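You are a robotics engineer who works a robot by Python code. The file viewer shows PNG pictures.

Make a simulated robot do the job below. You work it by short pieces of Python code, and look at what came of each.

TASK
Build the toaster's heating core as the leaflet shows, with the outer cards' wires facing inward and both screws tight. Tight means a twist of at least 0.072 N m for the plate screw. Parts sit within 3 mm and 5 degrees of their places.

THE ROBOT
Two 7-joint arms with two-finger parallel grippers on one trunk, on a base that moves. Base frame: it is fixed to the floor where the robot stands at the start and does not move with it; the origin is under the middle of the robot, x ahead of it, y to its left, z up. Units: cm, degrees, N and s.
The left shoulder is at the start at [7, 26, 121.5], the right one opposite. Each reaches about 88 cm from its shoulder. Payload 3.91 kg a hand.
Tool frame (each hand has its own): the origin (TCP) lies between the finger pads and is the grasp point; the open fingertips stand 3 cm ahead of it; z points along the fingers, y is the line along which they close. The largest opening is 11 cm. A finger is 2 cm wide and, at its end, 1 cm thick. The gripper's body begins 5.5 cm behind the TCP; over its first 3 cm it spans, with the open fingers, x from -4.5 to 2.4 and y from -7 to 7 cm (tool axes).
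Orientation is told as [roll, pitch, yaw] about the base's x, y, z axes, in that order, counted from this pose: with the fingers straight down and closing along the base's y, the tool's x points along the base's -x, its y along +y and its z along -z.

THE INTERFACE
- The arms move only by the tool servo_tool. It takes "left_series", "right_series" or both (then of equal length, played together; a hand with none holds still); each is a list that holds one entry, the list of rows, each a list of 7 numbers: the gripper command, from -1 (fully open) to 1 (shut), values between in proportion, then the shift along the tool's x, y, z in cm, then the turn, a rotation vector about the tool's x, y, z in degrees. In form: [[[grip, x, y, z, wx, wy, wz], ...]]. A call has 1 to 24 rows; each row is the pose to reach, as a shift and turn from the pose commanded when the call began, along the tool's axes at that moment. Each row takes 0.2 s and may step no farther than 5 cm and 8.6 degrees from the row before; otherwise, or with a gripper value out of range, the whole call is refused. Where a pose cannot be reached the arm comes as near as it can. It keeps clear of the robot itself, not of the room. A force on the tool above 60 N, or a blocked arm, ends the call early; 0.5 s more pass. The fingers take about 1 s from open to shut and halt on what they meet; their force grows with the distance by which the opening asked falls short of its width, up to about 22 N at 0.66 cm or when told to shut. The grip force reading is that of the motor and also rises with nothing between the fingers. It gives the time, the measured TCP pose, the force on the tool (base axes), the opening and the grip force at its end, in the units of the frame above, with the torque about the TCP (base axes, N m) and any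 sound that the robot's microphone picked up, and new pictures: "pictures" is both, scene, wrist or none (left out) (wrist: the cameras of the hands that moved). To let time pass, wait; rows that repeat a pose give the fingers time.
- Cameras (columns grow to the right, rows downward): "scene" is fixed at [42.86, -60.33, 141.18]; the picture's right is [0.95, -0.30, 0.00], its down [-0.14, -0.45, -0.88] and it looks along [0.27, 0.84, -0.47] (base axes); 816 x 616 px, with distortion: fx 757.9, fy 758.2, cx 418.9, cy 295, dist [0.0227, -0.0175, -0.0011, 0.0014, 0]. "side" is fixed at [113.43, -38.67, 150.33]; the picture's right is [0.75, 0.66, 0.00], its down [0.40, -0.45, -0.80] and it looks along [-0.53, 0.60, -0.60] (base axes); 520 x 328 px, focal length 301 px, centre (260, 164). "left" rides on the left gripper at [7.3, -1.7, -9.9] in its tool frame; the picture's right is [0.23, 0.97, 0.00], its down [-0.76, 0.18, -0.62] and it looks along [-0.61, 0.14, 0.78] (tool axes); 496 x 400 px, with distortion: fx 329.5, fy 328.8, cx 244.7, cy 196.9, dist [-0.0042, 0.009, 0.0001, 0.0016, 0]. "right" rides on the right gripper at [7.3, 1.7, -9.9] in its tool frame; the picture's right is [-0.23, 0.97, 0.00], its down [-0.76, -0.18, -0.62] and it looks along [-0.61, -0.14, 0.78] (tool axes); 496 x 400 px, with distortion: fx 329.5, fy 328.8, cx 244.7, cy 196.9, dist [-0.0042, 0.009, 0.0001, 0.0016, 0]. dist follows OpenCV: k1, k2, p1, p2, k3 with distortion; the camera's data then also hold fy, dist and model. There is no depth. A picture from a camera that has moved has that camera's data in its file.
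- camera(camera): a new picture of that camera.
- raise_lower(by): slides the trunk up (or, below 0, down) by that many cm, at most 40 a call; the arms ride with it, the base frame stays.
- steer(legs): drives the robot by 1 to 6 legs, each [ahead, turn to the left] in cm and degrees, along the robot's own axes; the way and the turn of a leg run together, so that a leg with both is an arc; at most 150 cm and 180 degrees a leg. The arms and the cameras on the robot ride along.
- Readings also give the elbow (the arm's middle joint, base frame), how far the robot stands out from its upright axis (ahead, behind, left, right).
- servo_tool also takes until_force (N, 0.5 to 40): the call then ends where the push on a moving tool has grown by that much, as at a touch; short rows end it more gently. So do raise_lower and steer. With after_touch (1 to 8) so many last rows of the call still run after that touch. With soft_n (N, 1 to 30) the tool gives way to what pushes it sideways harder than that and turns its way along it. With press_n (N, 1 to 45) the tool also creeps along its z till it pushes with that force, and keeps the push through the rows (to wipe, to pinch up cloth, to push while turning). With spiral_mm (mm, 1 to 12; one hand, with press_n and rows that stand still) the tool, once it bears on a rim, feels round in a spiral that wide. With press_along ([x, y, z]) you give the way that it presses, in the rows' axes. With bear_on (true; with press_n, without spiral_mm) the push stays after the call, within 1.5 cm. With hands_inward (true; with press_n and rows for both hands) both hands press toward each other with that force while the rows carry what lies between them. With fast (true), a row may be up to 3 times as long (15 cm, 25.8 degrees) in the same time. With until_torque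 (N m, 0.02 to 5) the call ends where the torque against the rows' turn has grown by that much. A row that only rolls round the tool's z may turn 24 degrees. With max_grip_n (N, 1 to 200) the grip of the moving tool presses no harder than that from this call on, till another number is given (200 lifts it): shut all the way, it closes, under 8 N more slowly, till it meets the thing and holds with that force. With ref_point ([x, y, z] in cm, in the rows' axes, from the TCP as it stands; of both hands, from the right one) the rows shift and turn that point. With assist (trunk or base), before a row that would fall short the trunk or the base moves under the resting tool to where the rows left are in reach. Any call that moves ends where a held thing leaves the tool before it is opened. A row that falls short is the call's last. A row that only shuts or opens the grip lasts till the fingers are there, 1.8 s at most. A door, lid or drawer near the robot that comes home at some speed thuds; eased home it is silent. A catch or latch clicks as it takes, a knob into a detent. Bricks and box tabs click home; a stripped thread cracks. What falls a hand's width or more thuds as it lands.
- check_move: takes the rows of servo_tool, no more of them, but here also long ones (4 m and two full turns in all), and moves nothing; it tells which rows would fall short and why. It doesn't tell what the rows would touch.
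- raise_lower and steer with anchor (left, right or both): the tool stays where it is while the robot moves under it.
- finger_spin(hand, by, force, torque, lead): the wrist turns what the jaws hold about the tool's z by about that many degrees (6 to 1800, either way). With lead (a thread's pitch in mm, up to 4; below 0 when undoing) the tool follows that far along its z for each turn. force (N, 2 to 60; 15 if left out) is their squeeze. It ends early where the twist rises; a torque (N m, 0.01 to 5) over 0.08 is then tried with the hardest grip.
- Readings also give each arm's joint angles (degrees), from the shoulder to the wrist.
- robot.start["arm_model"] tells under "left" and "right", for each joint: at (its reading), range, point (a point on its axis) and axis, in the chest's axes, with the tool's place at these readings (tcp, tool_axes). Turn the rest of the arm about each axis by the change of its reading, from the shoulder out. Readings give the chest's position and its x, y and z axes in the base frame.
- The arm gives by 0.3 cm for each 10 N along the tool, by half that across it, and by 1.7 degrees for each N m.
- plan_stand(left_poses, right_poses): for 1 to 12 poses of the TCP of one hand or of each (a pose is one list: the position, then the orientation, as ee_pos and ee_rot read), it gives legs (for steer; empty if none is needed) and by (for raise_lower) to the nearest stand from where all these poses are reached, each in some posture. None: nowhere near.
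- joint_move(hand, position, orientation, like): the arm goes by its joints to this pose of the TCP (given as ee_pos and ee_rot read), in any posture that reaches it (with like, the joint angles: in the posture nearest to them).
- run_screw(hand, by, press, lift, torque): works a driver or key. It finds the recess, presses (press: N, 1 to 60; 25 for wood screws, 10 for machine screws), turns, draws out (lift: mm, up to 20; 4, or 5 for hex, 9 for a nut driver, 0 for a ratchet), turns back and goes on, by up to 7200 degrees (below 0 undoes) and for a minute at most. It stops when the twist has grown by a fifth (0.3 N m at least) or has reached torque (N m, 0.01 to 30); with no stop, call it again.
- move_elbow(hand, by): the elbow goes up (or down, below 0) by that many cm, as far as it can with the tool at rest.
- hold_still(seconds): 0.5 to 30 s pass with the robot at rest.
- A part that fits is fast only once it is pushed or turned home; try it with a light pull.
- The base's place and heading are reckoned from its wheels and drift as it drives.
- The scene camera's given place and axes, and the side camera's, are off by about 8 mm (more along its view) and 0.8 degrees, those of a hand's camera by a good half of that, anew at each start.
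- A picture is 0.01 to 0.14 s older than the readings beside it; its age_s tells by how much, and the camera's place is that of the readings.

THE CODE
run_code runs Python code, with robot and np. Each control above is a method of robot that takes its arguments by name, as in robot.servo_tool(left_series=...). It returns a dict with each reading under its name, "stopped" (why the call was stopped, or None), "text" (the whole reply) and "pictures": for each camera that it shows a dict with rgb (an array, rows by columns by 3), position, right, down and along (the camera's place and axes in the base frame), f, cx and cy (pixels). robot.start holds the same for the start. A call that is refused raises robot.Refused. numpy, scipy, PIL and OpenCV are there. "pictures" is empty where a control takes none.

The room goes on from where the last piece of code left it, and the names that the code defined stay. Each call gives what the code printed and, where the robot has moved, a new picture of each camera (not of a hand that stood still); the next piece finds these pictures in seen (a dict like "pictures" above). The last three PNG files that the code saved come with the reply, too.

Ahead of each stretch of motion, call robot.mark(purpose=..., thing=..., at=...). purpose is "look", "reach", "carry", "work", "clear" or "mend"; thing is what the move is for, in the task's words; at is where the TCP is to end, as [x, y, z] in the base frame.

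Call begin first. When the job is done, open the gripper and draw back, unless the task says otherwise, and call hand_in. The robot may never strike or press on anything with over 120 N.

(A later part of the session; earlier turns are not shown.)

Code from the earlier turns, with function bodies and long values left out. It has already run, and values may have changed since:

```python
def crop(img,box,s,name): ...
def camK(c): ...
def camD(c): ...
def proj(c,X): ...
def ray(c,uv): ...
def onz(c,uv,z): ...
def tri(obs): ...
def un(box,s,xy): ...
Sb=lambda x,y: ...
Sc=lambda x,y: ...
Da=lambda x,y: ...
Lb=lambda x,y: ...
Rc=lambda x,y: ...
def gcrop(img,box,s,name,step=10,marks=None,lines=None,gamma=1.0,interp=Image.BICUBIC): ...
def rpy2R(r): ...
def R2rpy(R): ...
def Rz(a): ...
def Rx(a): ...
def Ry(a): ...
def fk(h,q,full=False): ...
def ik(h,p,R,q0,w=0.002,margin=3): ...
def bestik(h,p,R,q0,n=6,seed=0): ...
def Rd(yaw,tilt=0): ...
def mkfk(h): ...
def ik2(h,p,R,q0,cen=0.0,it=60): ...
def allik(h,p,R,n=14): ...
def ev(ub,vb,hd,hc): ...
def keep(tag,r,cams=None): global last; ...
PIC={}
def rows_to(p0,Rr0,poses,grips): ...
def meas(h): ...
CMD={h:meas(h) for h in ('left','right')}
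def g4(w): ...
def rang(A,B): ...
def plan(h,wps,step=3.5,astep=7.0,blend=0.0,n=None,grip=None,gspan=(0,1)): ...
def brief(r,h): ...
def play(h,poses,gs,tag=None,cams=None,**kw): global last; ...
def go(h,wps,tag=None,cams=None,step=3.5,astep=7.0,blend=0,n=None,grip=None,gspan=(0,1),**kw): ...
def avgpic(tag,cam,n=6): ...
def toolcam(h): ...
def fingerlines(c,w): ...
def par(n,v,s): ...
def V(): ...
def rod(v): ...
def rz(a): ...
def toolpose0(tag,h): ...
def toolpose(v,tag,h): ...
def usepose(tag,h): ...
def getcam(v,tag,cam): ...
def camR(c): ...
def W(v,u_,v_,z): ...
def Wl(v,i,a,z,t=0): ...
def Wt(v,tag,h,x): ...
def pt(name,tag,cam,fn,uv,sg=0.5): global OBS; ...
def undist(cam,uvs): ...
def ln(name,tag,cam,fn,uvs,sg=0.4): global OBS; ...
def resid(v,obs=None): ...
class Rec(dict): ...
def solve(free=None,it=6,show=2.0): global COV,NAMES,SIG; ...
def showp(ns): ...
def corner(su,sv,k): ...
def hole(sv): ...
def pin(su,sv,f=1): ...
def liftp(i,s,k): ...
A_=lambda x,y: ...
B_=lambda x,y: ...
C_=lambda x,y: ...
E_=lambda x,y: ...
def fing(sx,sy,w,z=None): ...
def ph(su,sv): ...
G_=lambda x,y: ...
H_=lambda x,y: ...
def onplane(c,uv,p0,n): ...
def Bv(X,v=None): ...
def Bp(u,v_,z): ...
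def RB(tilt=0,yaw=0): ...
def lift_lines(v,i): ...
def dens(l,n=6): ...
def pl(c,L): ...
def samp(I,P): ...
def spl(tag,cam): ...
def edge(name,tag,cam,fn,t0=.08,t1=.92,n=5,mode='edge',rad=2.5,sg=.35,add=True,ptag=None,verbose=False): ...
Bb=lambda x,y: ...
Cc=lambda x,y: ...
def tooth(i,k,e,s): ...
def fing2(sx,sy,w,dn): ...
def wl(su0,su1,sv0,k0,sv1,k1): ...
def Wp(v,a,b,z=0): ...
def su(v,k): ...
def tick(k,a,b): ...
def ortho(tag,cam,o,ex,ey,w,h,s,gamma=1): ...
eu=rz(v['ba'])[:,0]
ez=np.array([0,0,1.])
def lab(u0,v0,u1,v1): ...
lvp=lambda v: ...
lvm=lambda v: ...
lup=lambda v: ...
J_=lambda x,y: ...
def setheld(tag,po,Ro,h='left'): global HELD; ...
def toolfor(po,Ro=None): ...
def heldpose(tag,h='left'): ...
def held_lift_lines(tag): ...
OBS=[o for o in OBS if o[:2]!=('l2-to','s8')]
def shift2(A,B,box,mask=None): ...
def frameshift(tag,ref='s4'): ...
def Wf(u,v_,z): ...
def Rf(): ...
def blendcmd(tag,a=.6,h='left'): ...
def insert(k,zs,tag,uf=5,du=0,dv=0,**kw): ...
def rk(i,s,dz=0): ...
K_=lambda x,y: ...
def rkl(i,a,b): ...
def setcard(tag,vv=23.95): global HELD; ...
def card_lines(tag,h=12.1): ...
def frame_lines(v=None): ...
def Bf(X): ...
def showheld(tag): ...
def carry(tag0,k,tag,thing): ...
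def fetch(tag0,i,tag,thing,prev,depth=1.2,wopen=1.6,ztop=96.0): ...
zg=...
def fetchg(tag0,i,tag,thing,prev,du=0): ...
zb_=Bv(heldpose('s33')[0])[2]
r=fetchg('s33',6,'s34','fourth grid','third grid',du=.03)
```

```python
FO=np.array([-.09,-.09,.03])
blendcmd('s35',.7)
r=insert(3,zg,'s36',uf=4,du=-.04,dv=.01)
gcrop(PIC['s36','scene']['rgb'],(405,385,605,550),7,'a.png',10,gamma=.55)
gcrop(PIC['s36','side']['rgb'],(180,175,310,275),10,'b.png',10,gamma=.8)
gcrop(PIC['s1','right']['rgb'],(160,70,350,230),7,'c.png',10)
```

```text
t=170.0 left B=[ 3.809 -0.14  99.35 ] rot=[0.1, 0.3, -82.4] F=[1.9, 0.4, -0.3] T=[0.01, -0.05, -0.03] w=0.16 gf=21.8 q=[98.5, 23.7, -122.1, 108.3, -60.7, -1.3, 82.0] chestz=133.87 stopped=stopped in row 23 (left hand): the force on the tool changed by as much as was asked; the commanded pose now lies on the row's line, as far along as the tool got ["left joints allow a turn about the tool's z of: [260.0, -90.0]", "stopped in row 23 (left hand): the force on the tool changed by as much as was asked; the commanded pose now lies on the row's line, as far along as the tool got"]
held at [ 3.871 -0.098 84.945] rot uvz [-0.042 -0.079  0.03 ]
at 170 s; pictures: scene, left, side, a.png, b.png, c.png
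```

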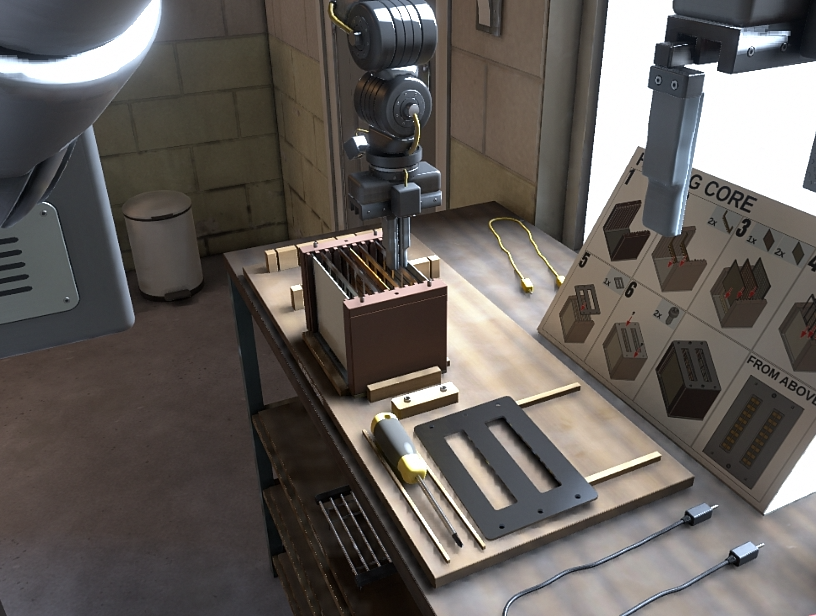

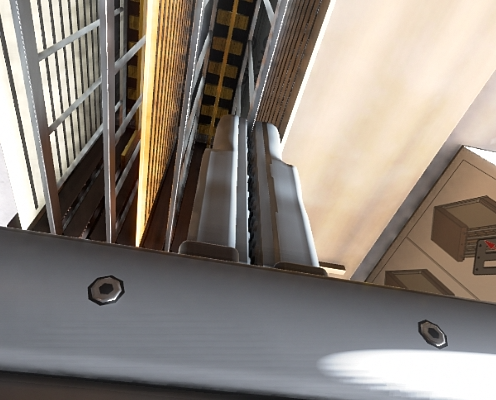

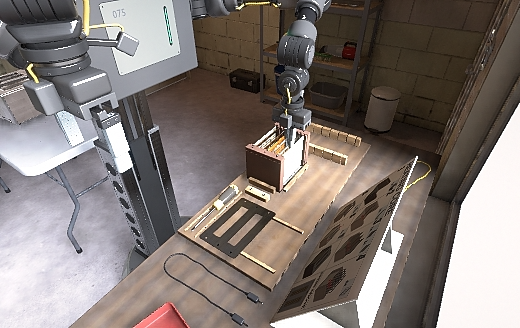

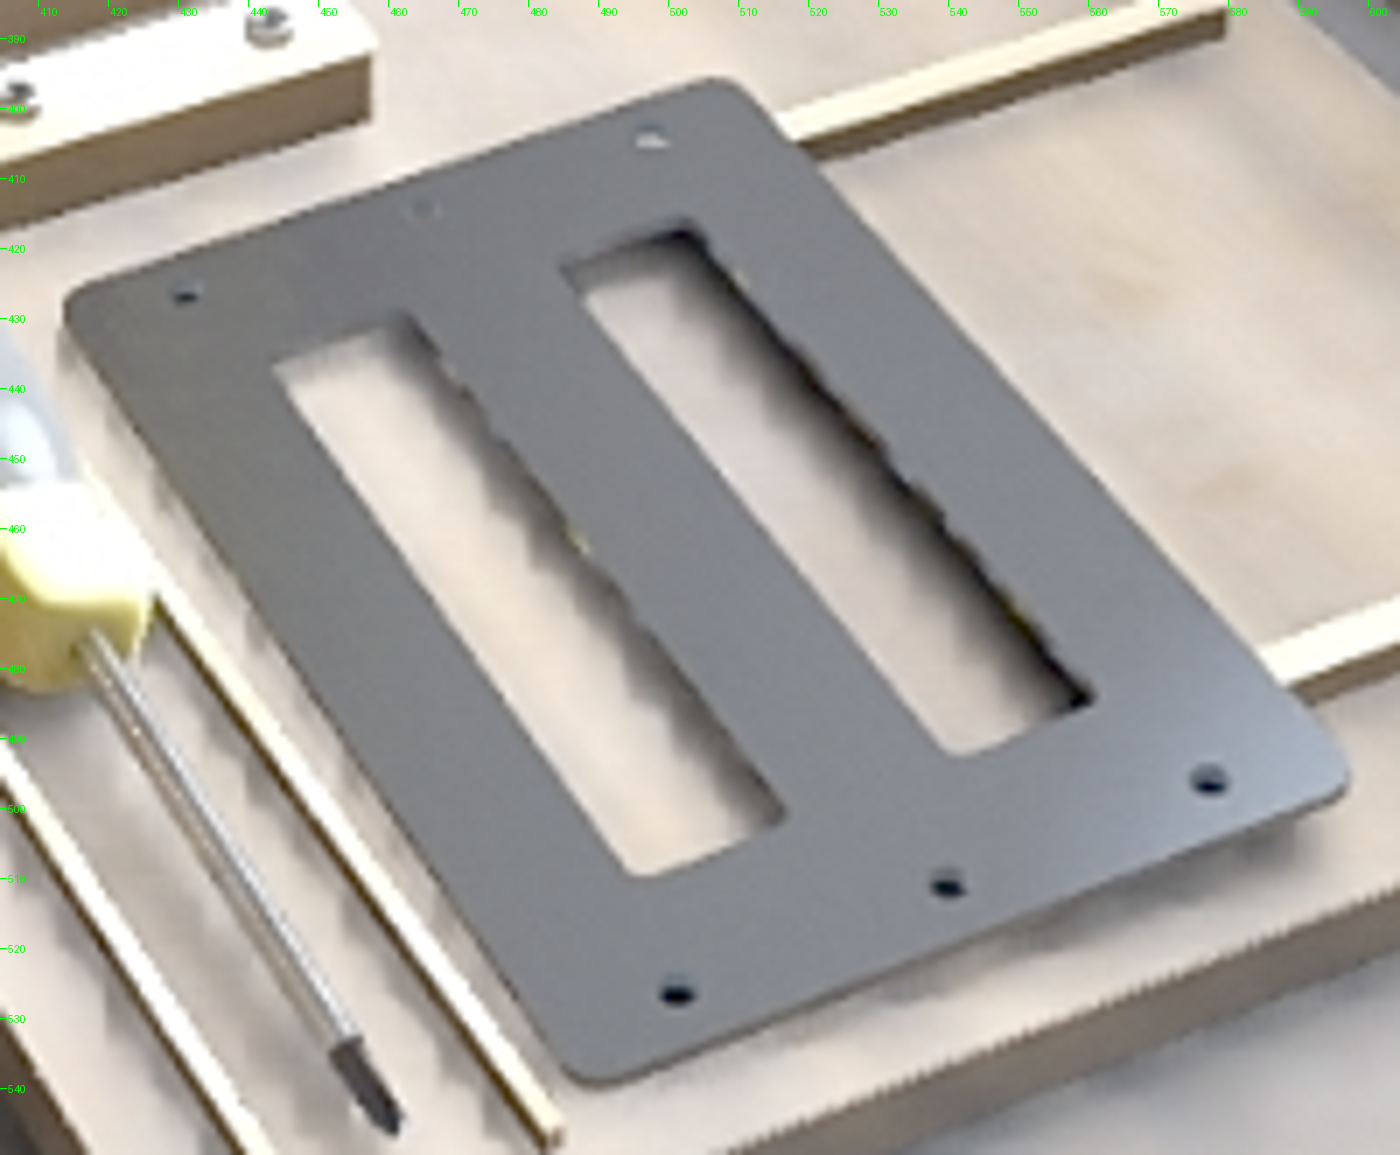

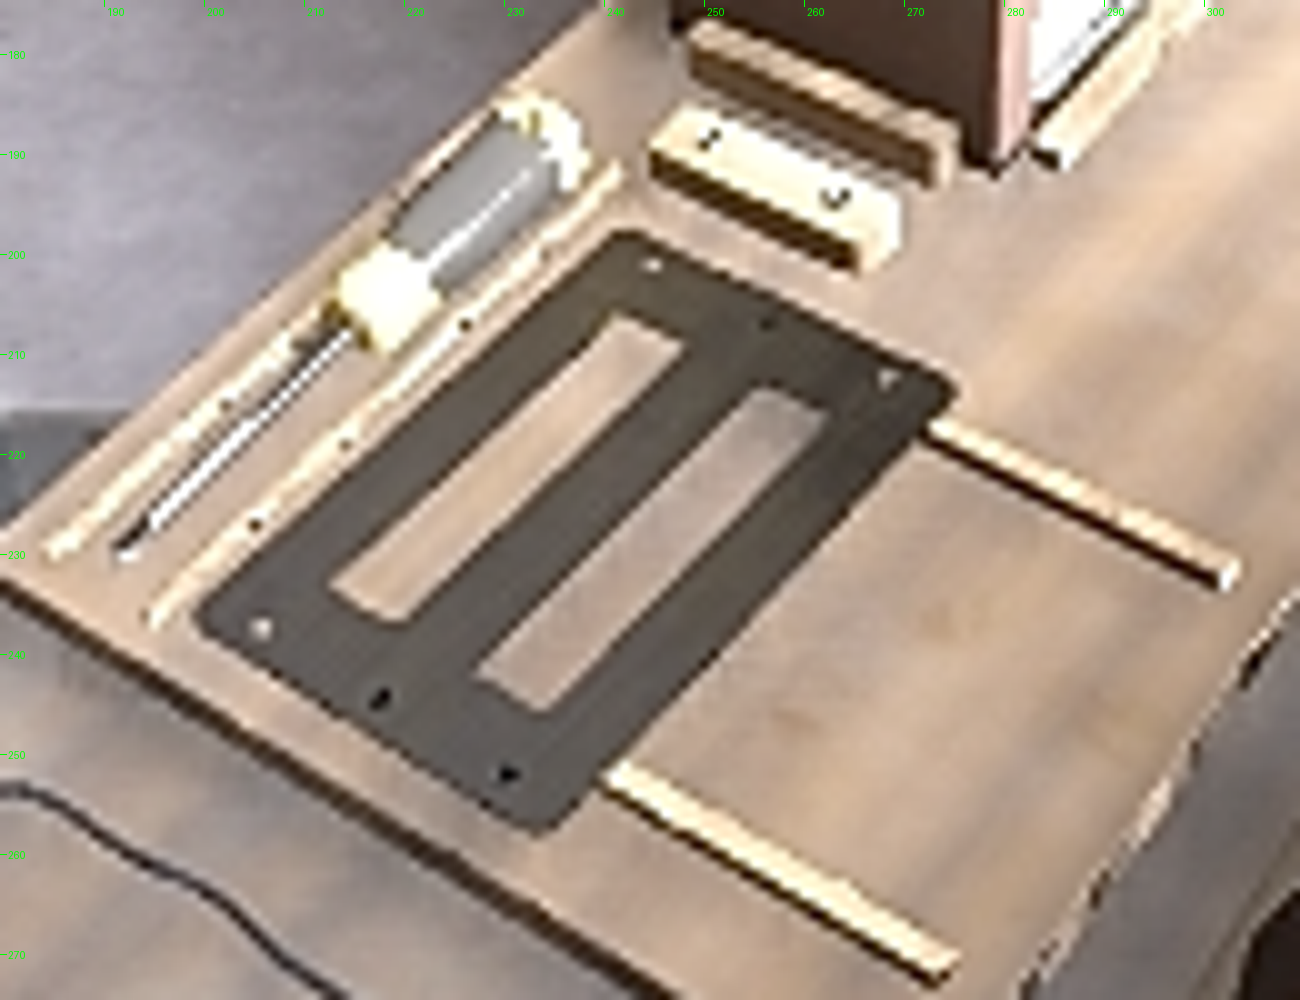

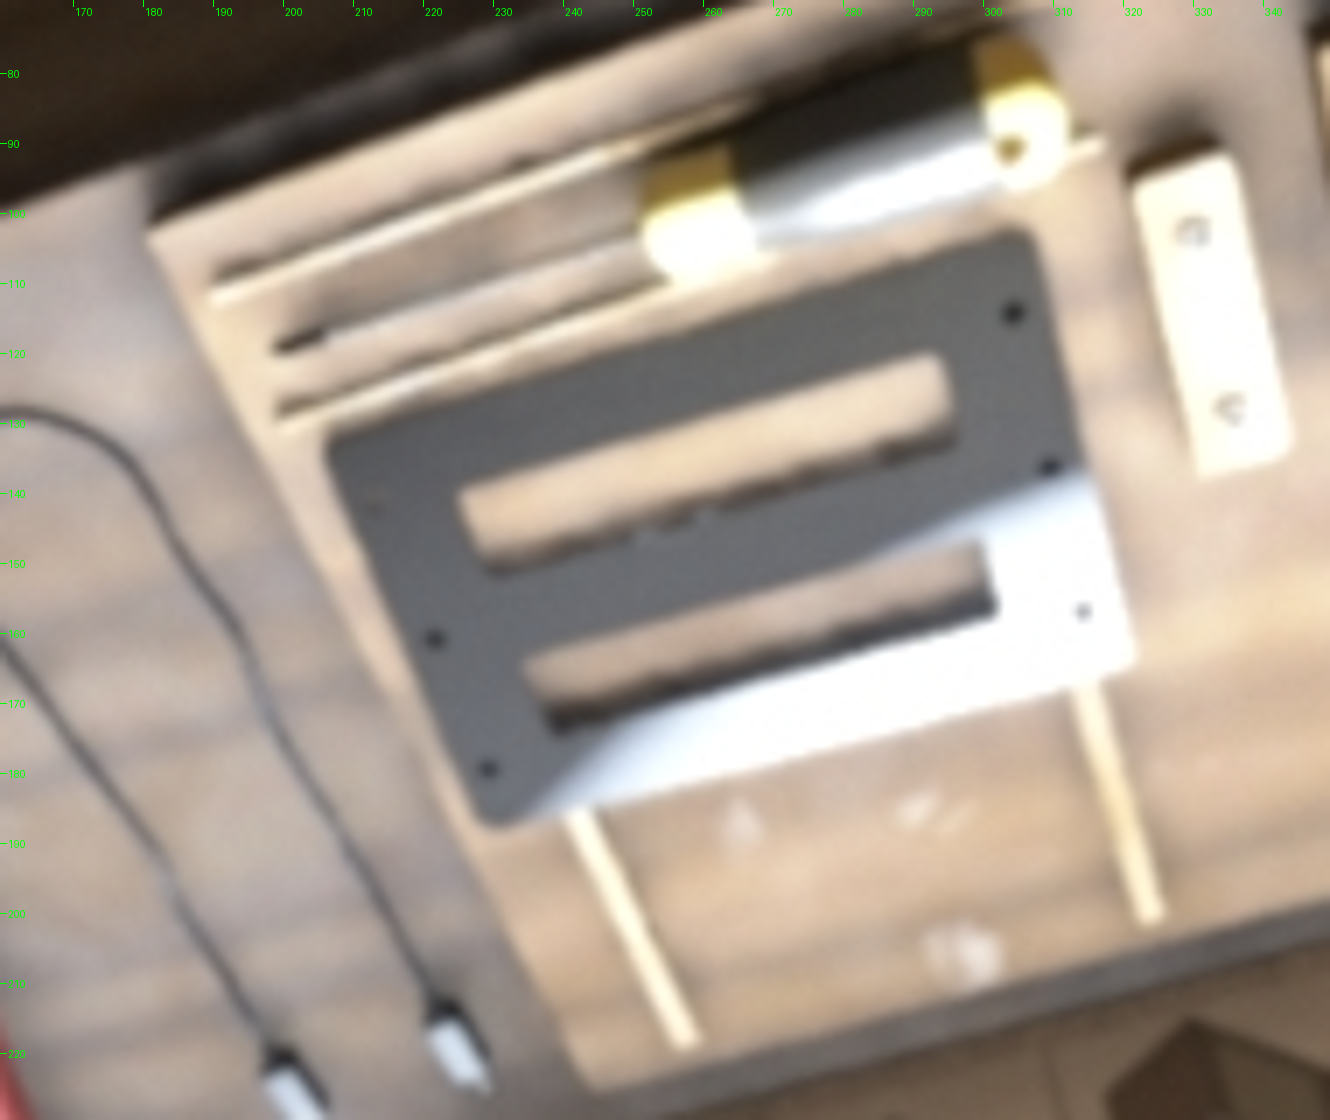

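```python
v=V();CMD['left']=toolpose(v,'s36','left');p0,Rr=CMD['left'];p0=p0-eu*.05
robot.mark(purpose='clear',thing='fourth grid',at=list(map(float,p0+ez*2)))
play('left',[(p0,Rr),(p0,Rr),(p0+ez*.7,Rr),(p0+ez*2.0,Rr)],[g4(.56)]*4,tag='s37',cams=['left','scene'])
robot.mark(purpose='reach',thing='top plate',at=list(map(float,W(v,3.7,-27.9,87.2))))
r=go('left',[(np.r_[p0[:2],104.5],RB(0)),(W(v,3.8,-9,105.5),RB(0)),(W(v,3.7,-16,103.5),RB(0,-2))],step=2.8,blend=1.0,grip=g4(4.4),gspan=(.2,.8),tag='s38')
avgpic('s38','left',3);avgpic('s38','scene',3)
gcrop(PIC['s38','left']['rgb'],(40,0,440,280),4,'a.png',20,gamma=.75)
gcrop(PIC['s38','scene']['rgb'],(295,215,455,315),9,'c.png',10,gamma=.7)
```

```text
t=171.7 left B=[  3.796  -0.007 101.34 ] rot=[0.0, 0.4, -82.8] F=[-0.8, -0.5, -0.3] T=[-0.01, 0.01, 0.04] w=0.48 gf=0.1 q=[100.8, 24.3, -120.9, 109.7, -62.2, 0.7, 82.5] chestz=133.75 stopped=None ["left joints allow a turn about the tool's z of: [260.0, -90.0]"]
t=174.0 left B=[  3.826 -15.87  103.59 ] rot=[0.0, 0.2, -84.7] F=[0.0, -0.4, 0.6] T=[-0.02, 0.0, 0.0] w=4.37 gf=0.0 q=[100.6, 2.5, -114.8, 98.2, -64.7, 7.0, 92.7] chestz=133.89 stopped=None ["left joints allow a turn about the tool's z of: [280.0, -80.0]"]
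at 174 s; pictures: scene, left, side, a.png, c.png
```

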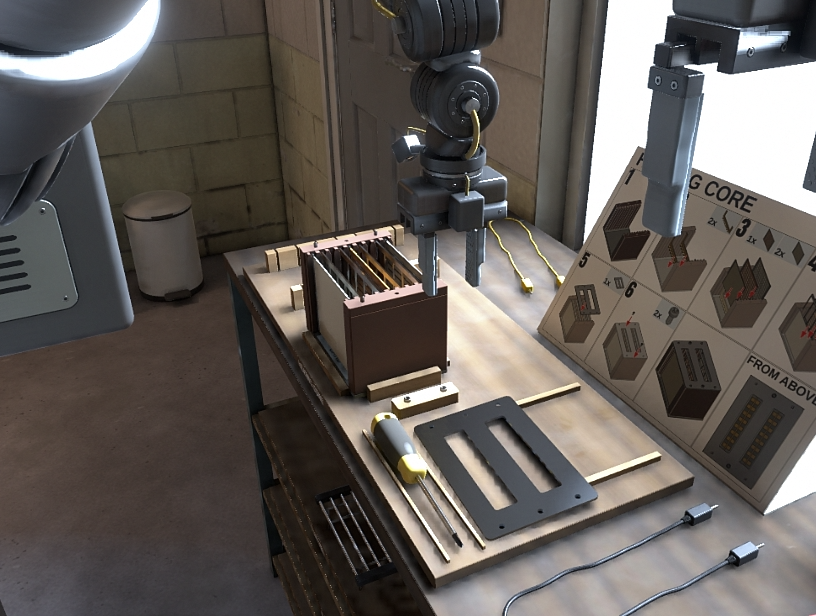

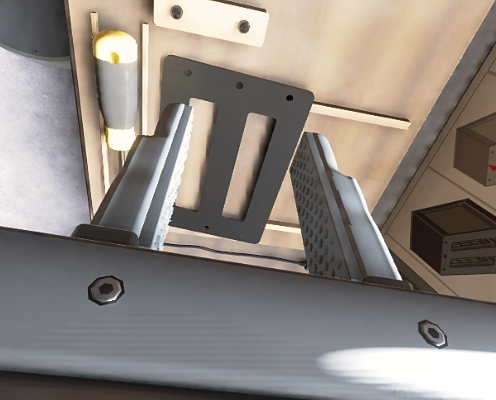

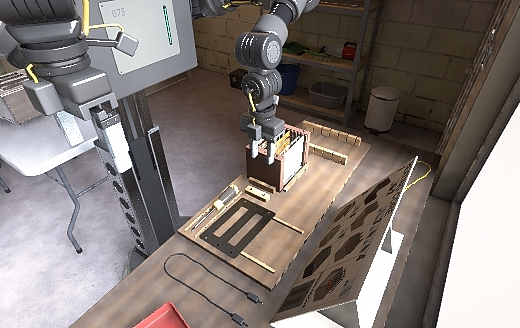

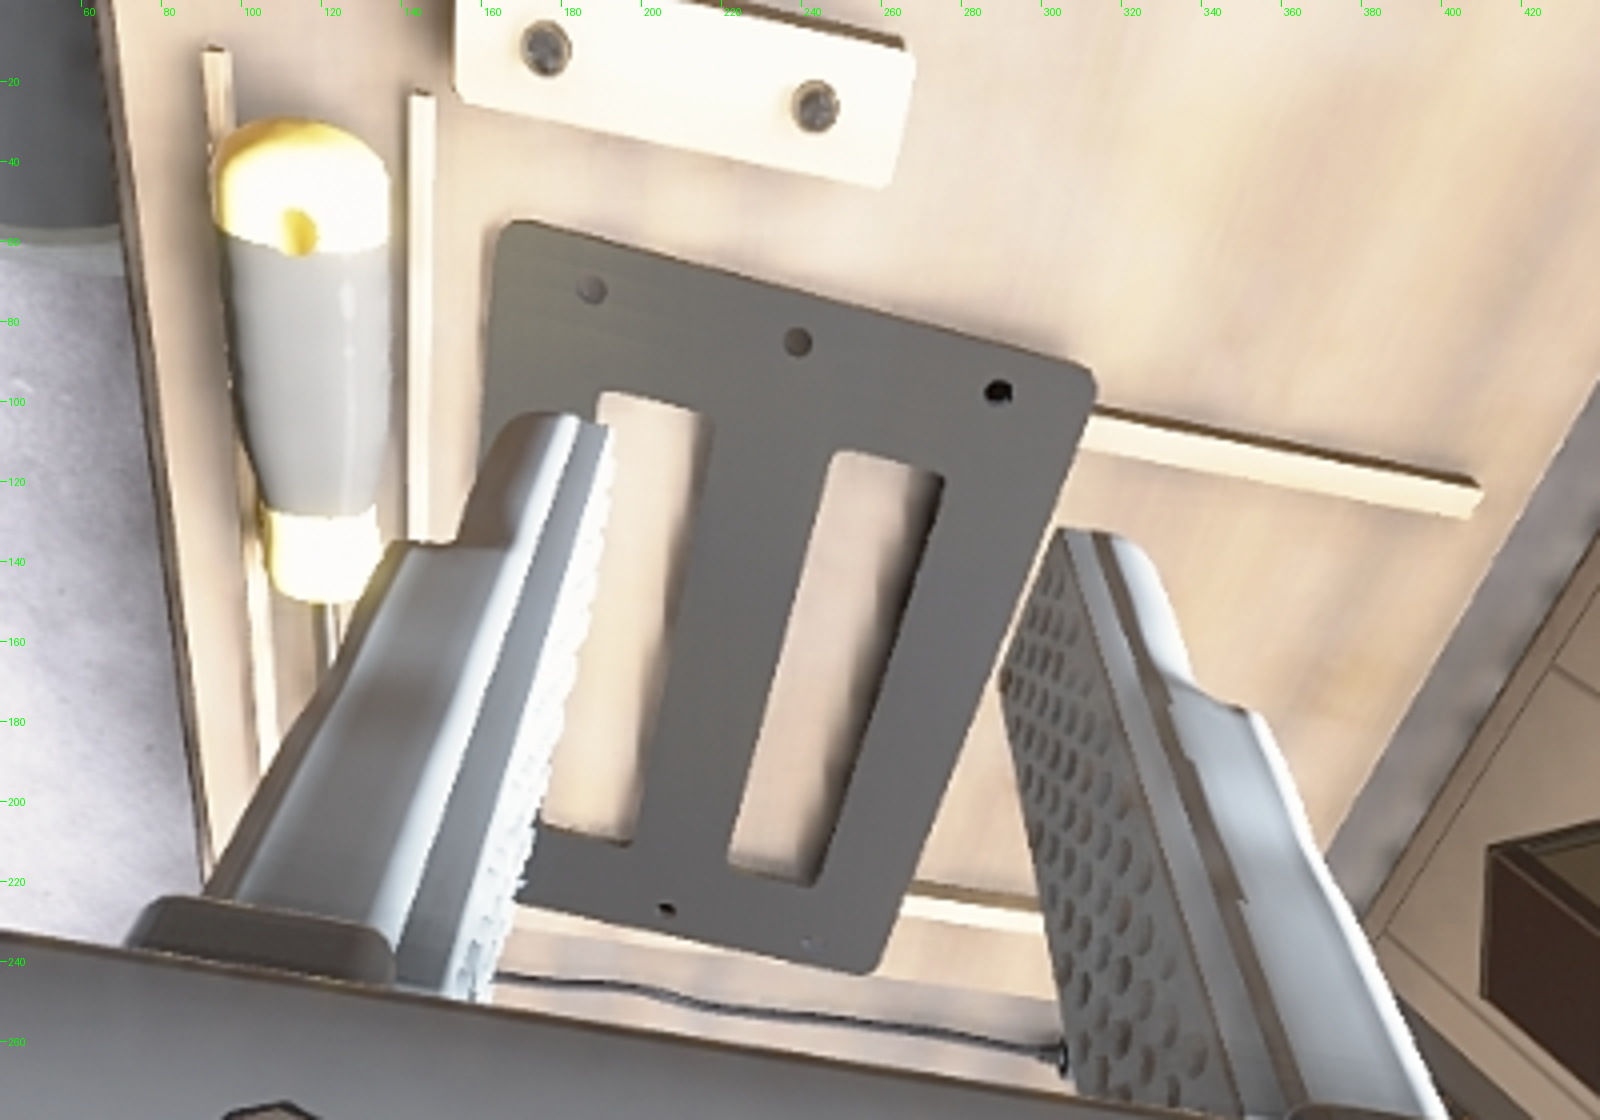

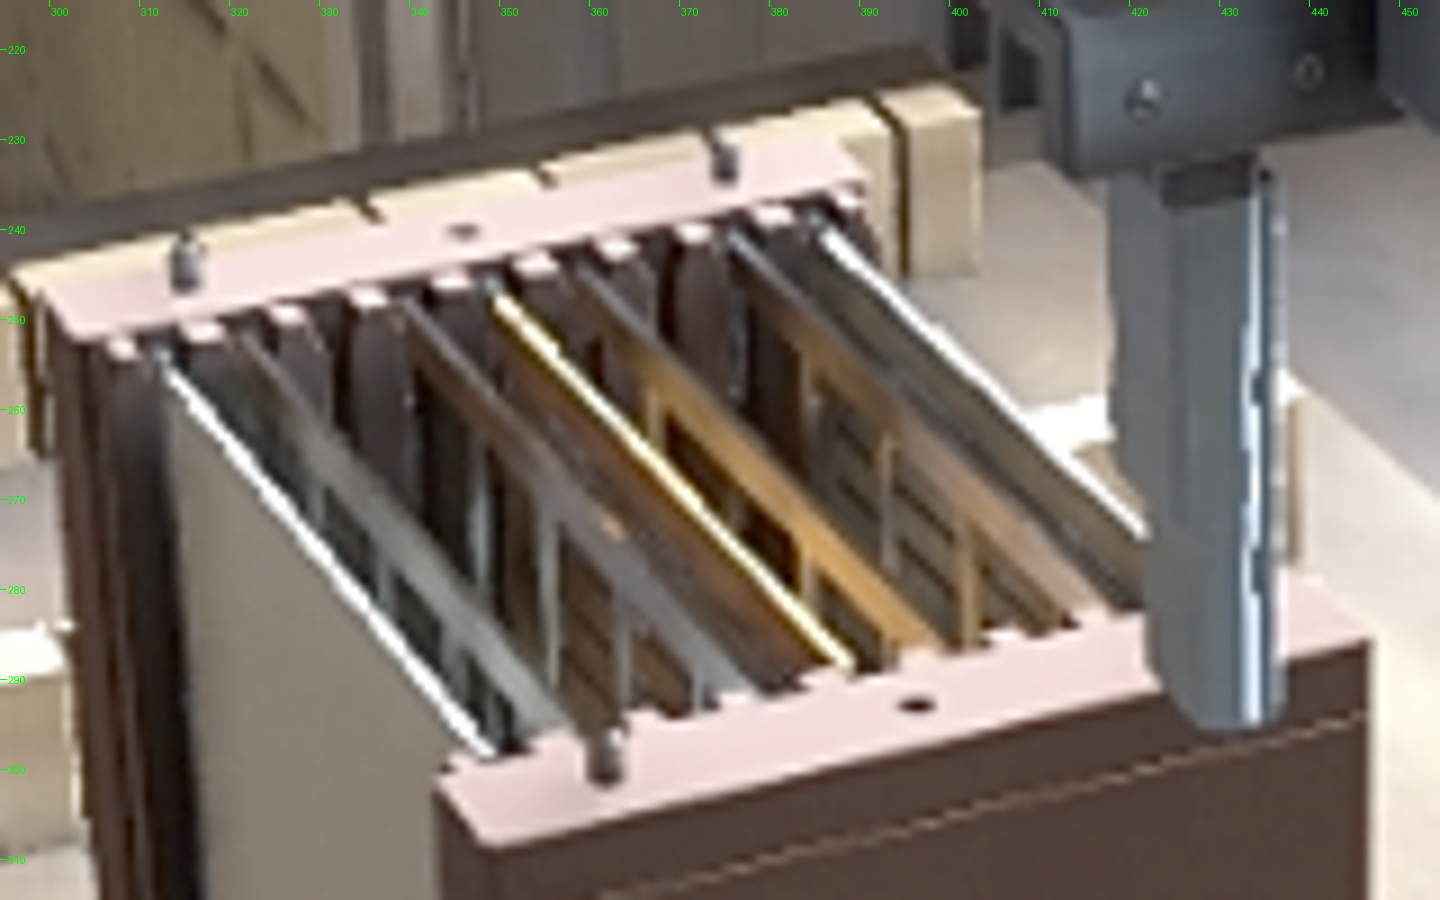

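```python
M_=lambda x,y:un((40,0),4,(x,y));N_=lambda x,y:un((405,385),7,(x,y))
for n,x,s in(('pw',6.5,.3),('pl',9.65,.3),('wi',1.5,.3),('wo',3.9,.3),('wl',6.1,.4),('pth',.2,.1)):par(n,x,s)
OBS=[o for o in OBS if not(o[0].startswith('plate hole') and o[2]=='scene')]
for (a,b),xy in {(-1,1):(592,290),(0,1):(797,342),(1,1):(999,391),(0,-1):(667,909)}.items(): pt(f'ph{a}{b}','s38','left',ph(a,b),M_(*xy),.3 if b>0 else .6)
for (a,b),xy in {(-1,1):(186,293),(0,1):(422,208),(1,1):(651,137),(-1,-1):(677,991),(0,-1):(948,884),(1,-1):(1209,779)}.items(): pt(f'ph{a}{b}','s0','scene',ph(a,b),N_(*xy),.35)
S1=lambda v:W(v,v['s1u'],v['s1v'],v['sz']);S2=lambda v:W(v,v['s2u'],v['s2v'],v['sz'])
pt('s1','s38','left',S1,M_(546,48),.4);pt('s2','s38','left',S2,M_(816,106),.4)
solve(show=3)
def pe(a0,k0,b0,l0,a1,k1,b1,l1): return lambda v:(Wp(v,a0*v[k0],b0*v[l0]),Wp(v,a1*v[k1],b1*v[l1]))
for rep in range(2):
    t='s38'
    edge('p+u',t,'left',pe(1,'pw',1,'pl',1,'pw',-1,'pl'),.1,.9,rad=3,verbose=rep)
    edge('p-v',t,'left',pe(-1,'pw',-1,'pl',1,'pw',-1,'pl'),.3,.9,n=3,rad=3,verbose=rep)
    edge('p+v',t,'left',pe(-1,'pw',1,'pl',1,'pw',1,'pl'),.1,.9,rad=3,verbose=rep,sg=.6)
    edge('p-u',t,'left',pe(-1,'pw',1,'pl',-1,'pw',-1,'pl'),.04,.17,n=2,rad=3,verbose=rep,sg=.6)
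    edge('wi+',t,'left',pe(1,'wi',1,'wl',1,'wi',-1,'wl'),.1,.9,rad=3,verbose=rep)
    edge('wl+a',t,'left',pe(1,'wi',1,'wl',1,'wo',1,'wl'),.2,.7,n=1,rad=3,verbose=rep);edge('wl+b',t,'left',pe(-1,'wi',1,'wl',-1,'wo',1,'wl'),.3,.8,n=1,rad=3,verbose=rep)
    edge('p+u',t,'scene',pe(1,'pw',1,'pl',1,'pw',-1,'pl'),.22,.8,rad=3,verbose=rep)
    edge('p+v',t,'scene',pe(-1,'pw',1,'pl',1,'pw',1,'pl'),.1,.9,rad=3,verbose=rep)
    edge('wi+',t,'scene',pe(1,'wi',1,'wl',1,'wi',-1,'wl'),.15,.9,rad=3,verbose=rep)
    edge('wo-',t,'scene',pe(-1,'wo',1,'wl',-1,'wo',-1,'wl'),.1,.9,rad=3,verbose=rep)
    edge('wl-a',t,'scene',pe(1,'wi',-1,'wl',1,'wo',-1,'wl'),.2,.6,n=1,rad=3,verbose=rep);edge('wl-b',t,'scene',pe(-1,'wi',-1,'wl',-1,'wo',-1,'wl'),.3,.8,n=1,rad=3,verbose=rep)
    solve(show=3)
showp('pu pv pz pa ptu ptv pw pl wi wo wl up vh zb zt s1u s1v s2u s2v sz bx by ba')
v=V();print(Bv(toolpose(v,'s38','left')[0]),Bv(toolpose0('s38','left')[0]))
def plate_lines(f):
    v=V();L=[[f(a*v['pw'],b*v['pl']) for a,b in[(1,1),(1,-1),(-1,-1),(-1,1),(1,1)]]]
    for s in(-1,1): L.append([f(s*v[k],b*v['wl']) for k,b in[('wi',1),('wo',1),('wo',-1),('wi',-1),('wi',1)]])
    for a in(-1,0,1):
        for b in(-1,1): L.append([f(a*v['up']+.3*np.cos(x),b*v['vh']+.3*np.sin(x)) for x in np.linspace(0,6.283,13)])
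    return L
gcrop(PIC['s38','left']['rgb'],(140,0,330,250),6,'a.png',20,gamma=.75,lines=pl(getcam(v,'s38','left'),plate_lines(lambda a,b:Wp(v,a,b))))
gcrop(PIC['s38','scene']['rgb'],(405,385,605,550),7,'b.png',10,gamma=.55,lines=pl(getcam(v,'s38','scene'),plate_lines(lambda a,b:Wp(v,a,b))))
gcrop(PIC['s38','scene']['rgb'],(295,215,455,315),9,'c.png',10,gamma=.7,lines=pl(getcam(v,'s38','scene'),[[Wf(su(v,k),-7.5,96.9),Wf(su(v,k),7.5,96.9)] for k in(-4,-3,-1,0,1,3,4)]))
```

```text
rms 0.55 473
rms 0.57 517
  big ('p-u', 's38', 'left') [-0.21  1.89]
p+u s38 left [0.04 0.08 0.08 0.13 0.14]
p-v s38 left [-0.08 -0.04  0.05]
p+v s38 left [-0.31 -0.25 -0.13 -0.09 -0.14]
p-u s38 left [2.72 2.11]
wi+ s38 left [-0.   -0.    0.06  0.08  0.1 ]
wl+a s38 left [-1.31]
wl+b s38 left [1.46]
p+u s38 scene [ 0.01 -0.02 -0.06 -0.04 -0.04]
p+v s38 scene [0.2  0.16 0.12 0.08 0.04]
wi+ s38 scene [-0.03 -0.07 -0.05 -0.06 -0.07]
wo- s38 scene [0.03 0.01 0.04 0.01 0.  ]
wl-a s38 scene [0.66]
wl-b s38 scene [-0.8]
rms 0.59 517
  big ('p-u', 's38', 'left') [2.26 1.65]
pu=3.69±0.05  pv=-27.90±0.05  pz=84.58±0.10  pa=-2.20±0.09  ptu=-3.34±0.23  ptv=0.17±0.10  pw=6.61±0.02  pl=9.72±0.03  wi=1.36±0.02  wo=4.04±0.03  wl=6.55±0.03  up=4.48±0.02  vh=8.66±0.02  zb=83.84±0.09  zt=97.30±0.08  s1u=-1.49±0.04  s1v=-14.49±0.05  s2u=3.48±0.05  s2v=-14.49±0.05  sz=85.70±0.10  bx=63.43±0.02  by=26.78±0.03  ba=7.60±0.08
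[  3.758 -15.86  103.544] [  3.773 -15.862 103.544]
at 174 s; pictures: a.png, b.png, c.png
```

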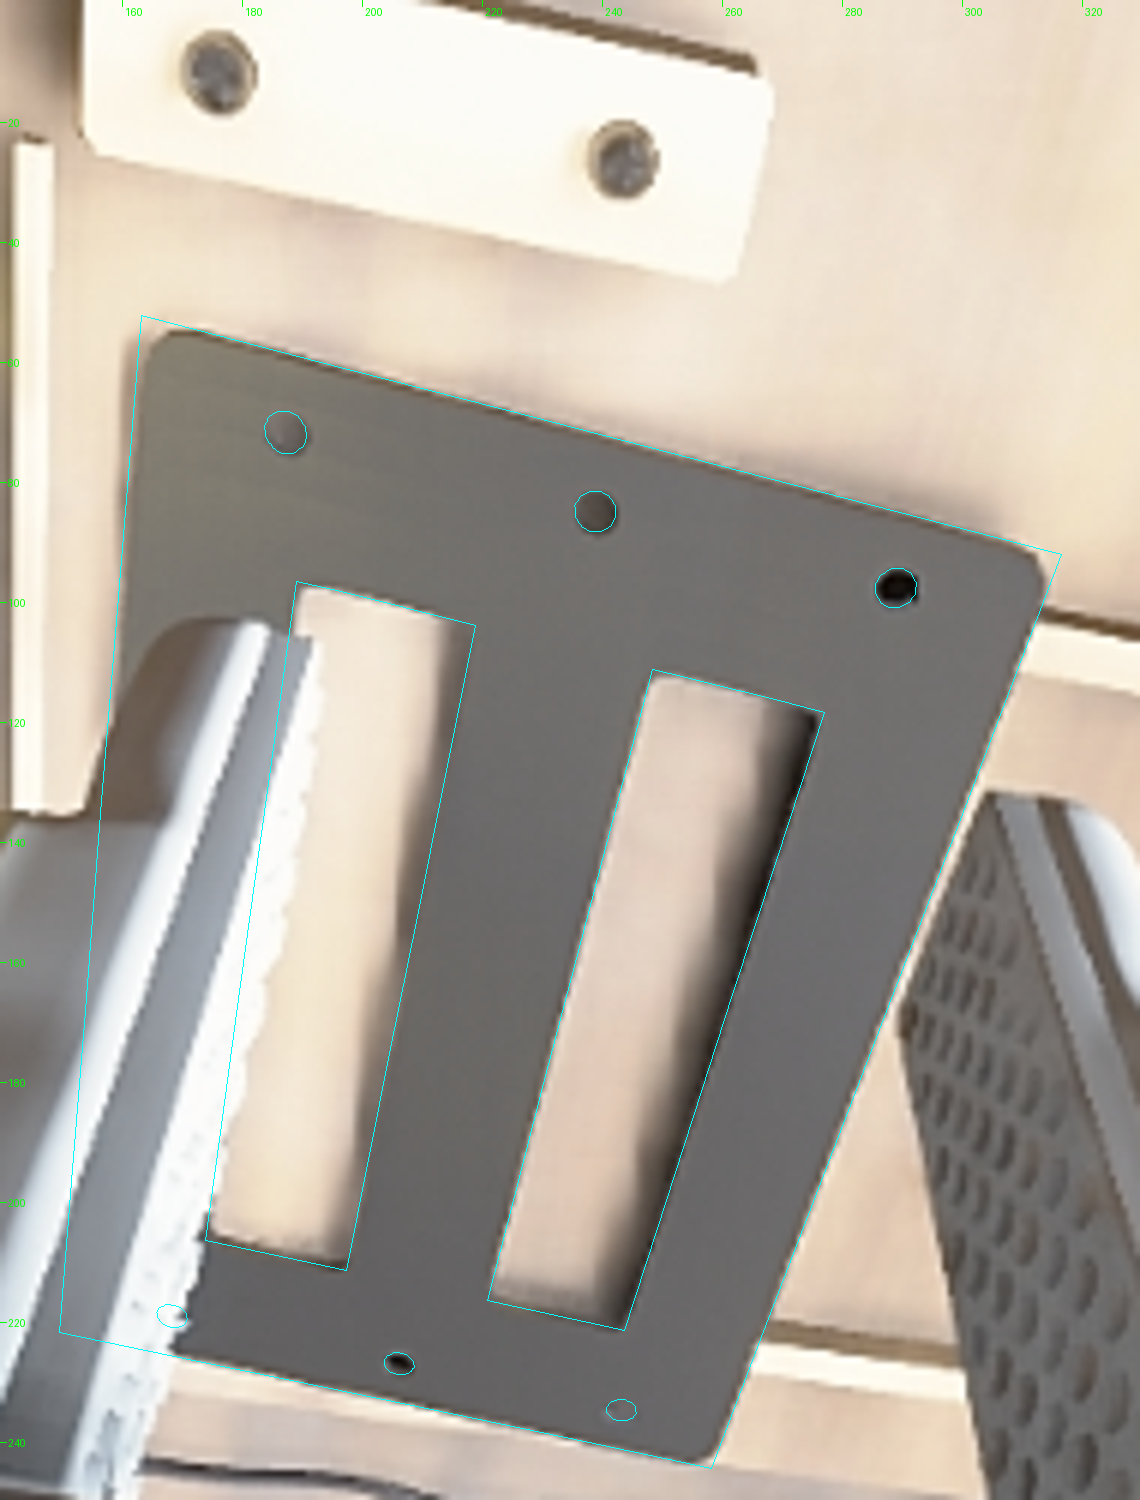

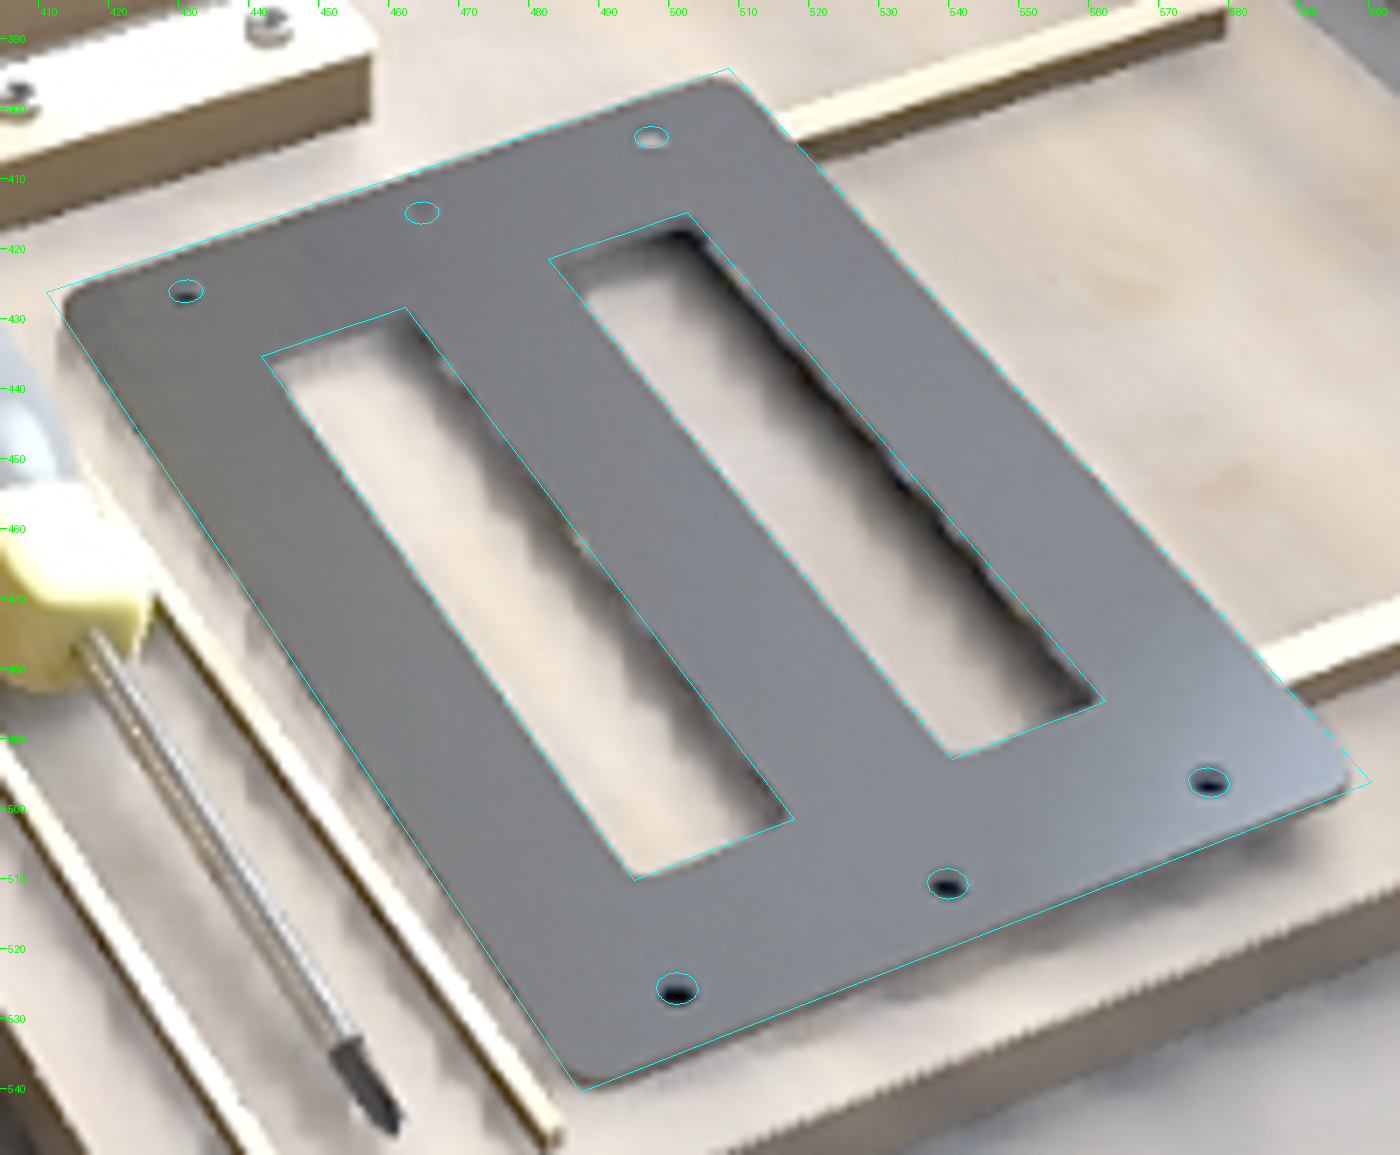

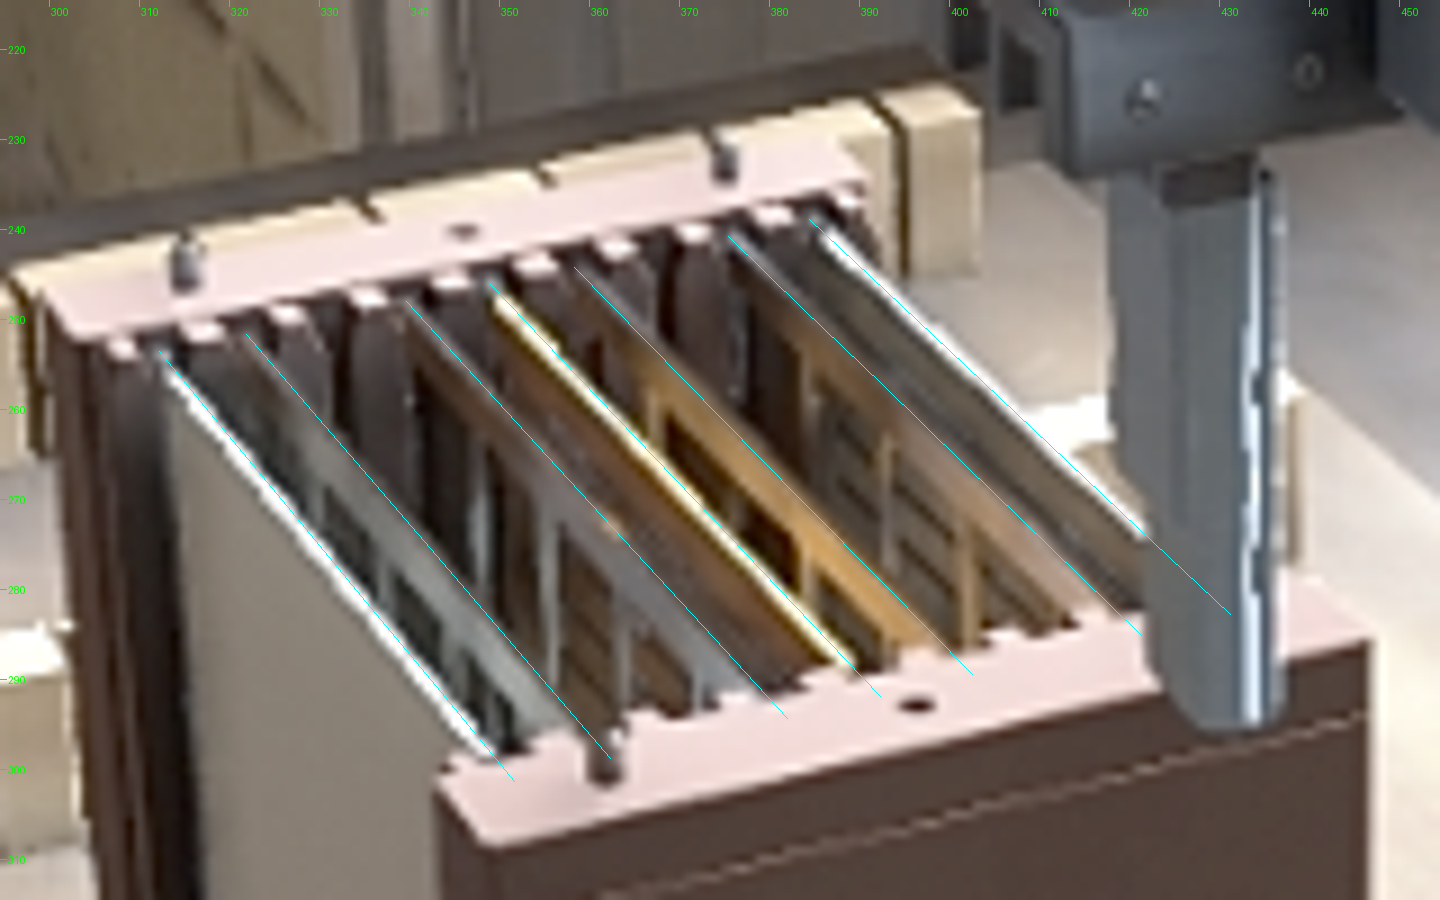

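```python
OBS=[o for o in OBS if o[0] not in('p-u','wl+a','wl+b','wl-a','wl-b')]
solve(show=3);showp('pu pv pz pa ptu ptv pw pl wi')
v=V();blendcmd('s38',.7)
Rpl=rz(v['ba']+v['pa'])@rod([v['ptv'],v['ptu'],0])
Rg=Rpl@Rd(-90);pg=Wp(v,0,0,-.42)-Rg[:,2]*3
poses,gs=plan('left',[(pg-Rg[:,2]*6,Rg),(pg-Rg[:,2]*1.2,Rg)],step=2.6,blend=1.0,grip=g4(3.9))
poses+=[(pg-Rg[:,2]*d,Rg) for d in(.6,.2,0,0,0)];gs+=[gs[-1]]*4+[1.0]
chk=robot.check_move(left_series=[rows_to(*CMD['left'],poses,gs)]);print(chk['text'])
assert 'every row' in chk['text']
robot.mark(purpose='reach',thing='top plate',at=list(map(float,pg)))
r=play('left',poses,gs,tag='s39')
print(Bv(pg),R2rpy(Rg),Bv(toolpose(v,'s39','left')[0]),R2rpy(toolpose(v,'s39','left')[1]))
avgpic('s39','left',2);avgpic('s39','scene',2)
gcrop(PIC['s39','left']['rgb'],(60,0,460,280),3,'a.png',20,gamma=.75,lines=pl(getcam(v,'s39','left'),plate_lines(lambda a,b:Wp(v,a,b))))
gcrop(PIC['s39','scene']['rgb'],(405,385,605,550),7,'b.png',10,gamma=.55,lines=pl(getcam(v,'s39','scene'),plate_lines(lambda a,b:Wp(v,a,b))))
```

```text
rms 0.54 511
pu=3.71±0.05  pv=-27.89±0.05  pz=84.58±0.10  pa=-2.19±0.09  ptu=-3.58±0.25  ptv=0.14±0.10  pw=6.57±0.03  pl=9.72±0.03  wi=1.33±0.02
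every row is in reach
t=177.8 left B=[  3.45  -28.047  87.19 ] rot=[3.5, -0.1, -84.6] F=[0.7, 0.7, 0.9] T=[0.03, 0.05, 0.02] w=2.66 gf=22.0 q=[75.2, -17.3, -115.0, 60.7, -64.6, -6.1, 78.1] chestz=134.03 stopped=None ["left joints allow a turn about the tool's z of: [260.0, -110.0]"]
[  3.545 -27.892  87.15 ] [  3.583   0.143 -84.588] [  3.45  -28.061  87.13 ] [  3.449  -0.062 -84.588]
at 178 s; pictures: scene, left, side, a.png, b.png
```

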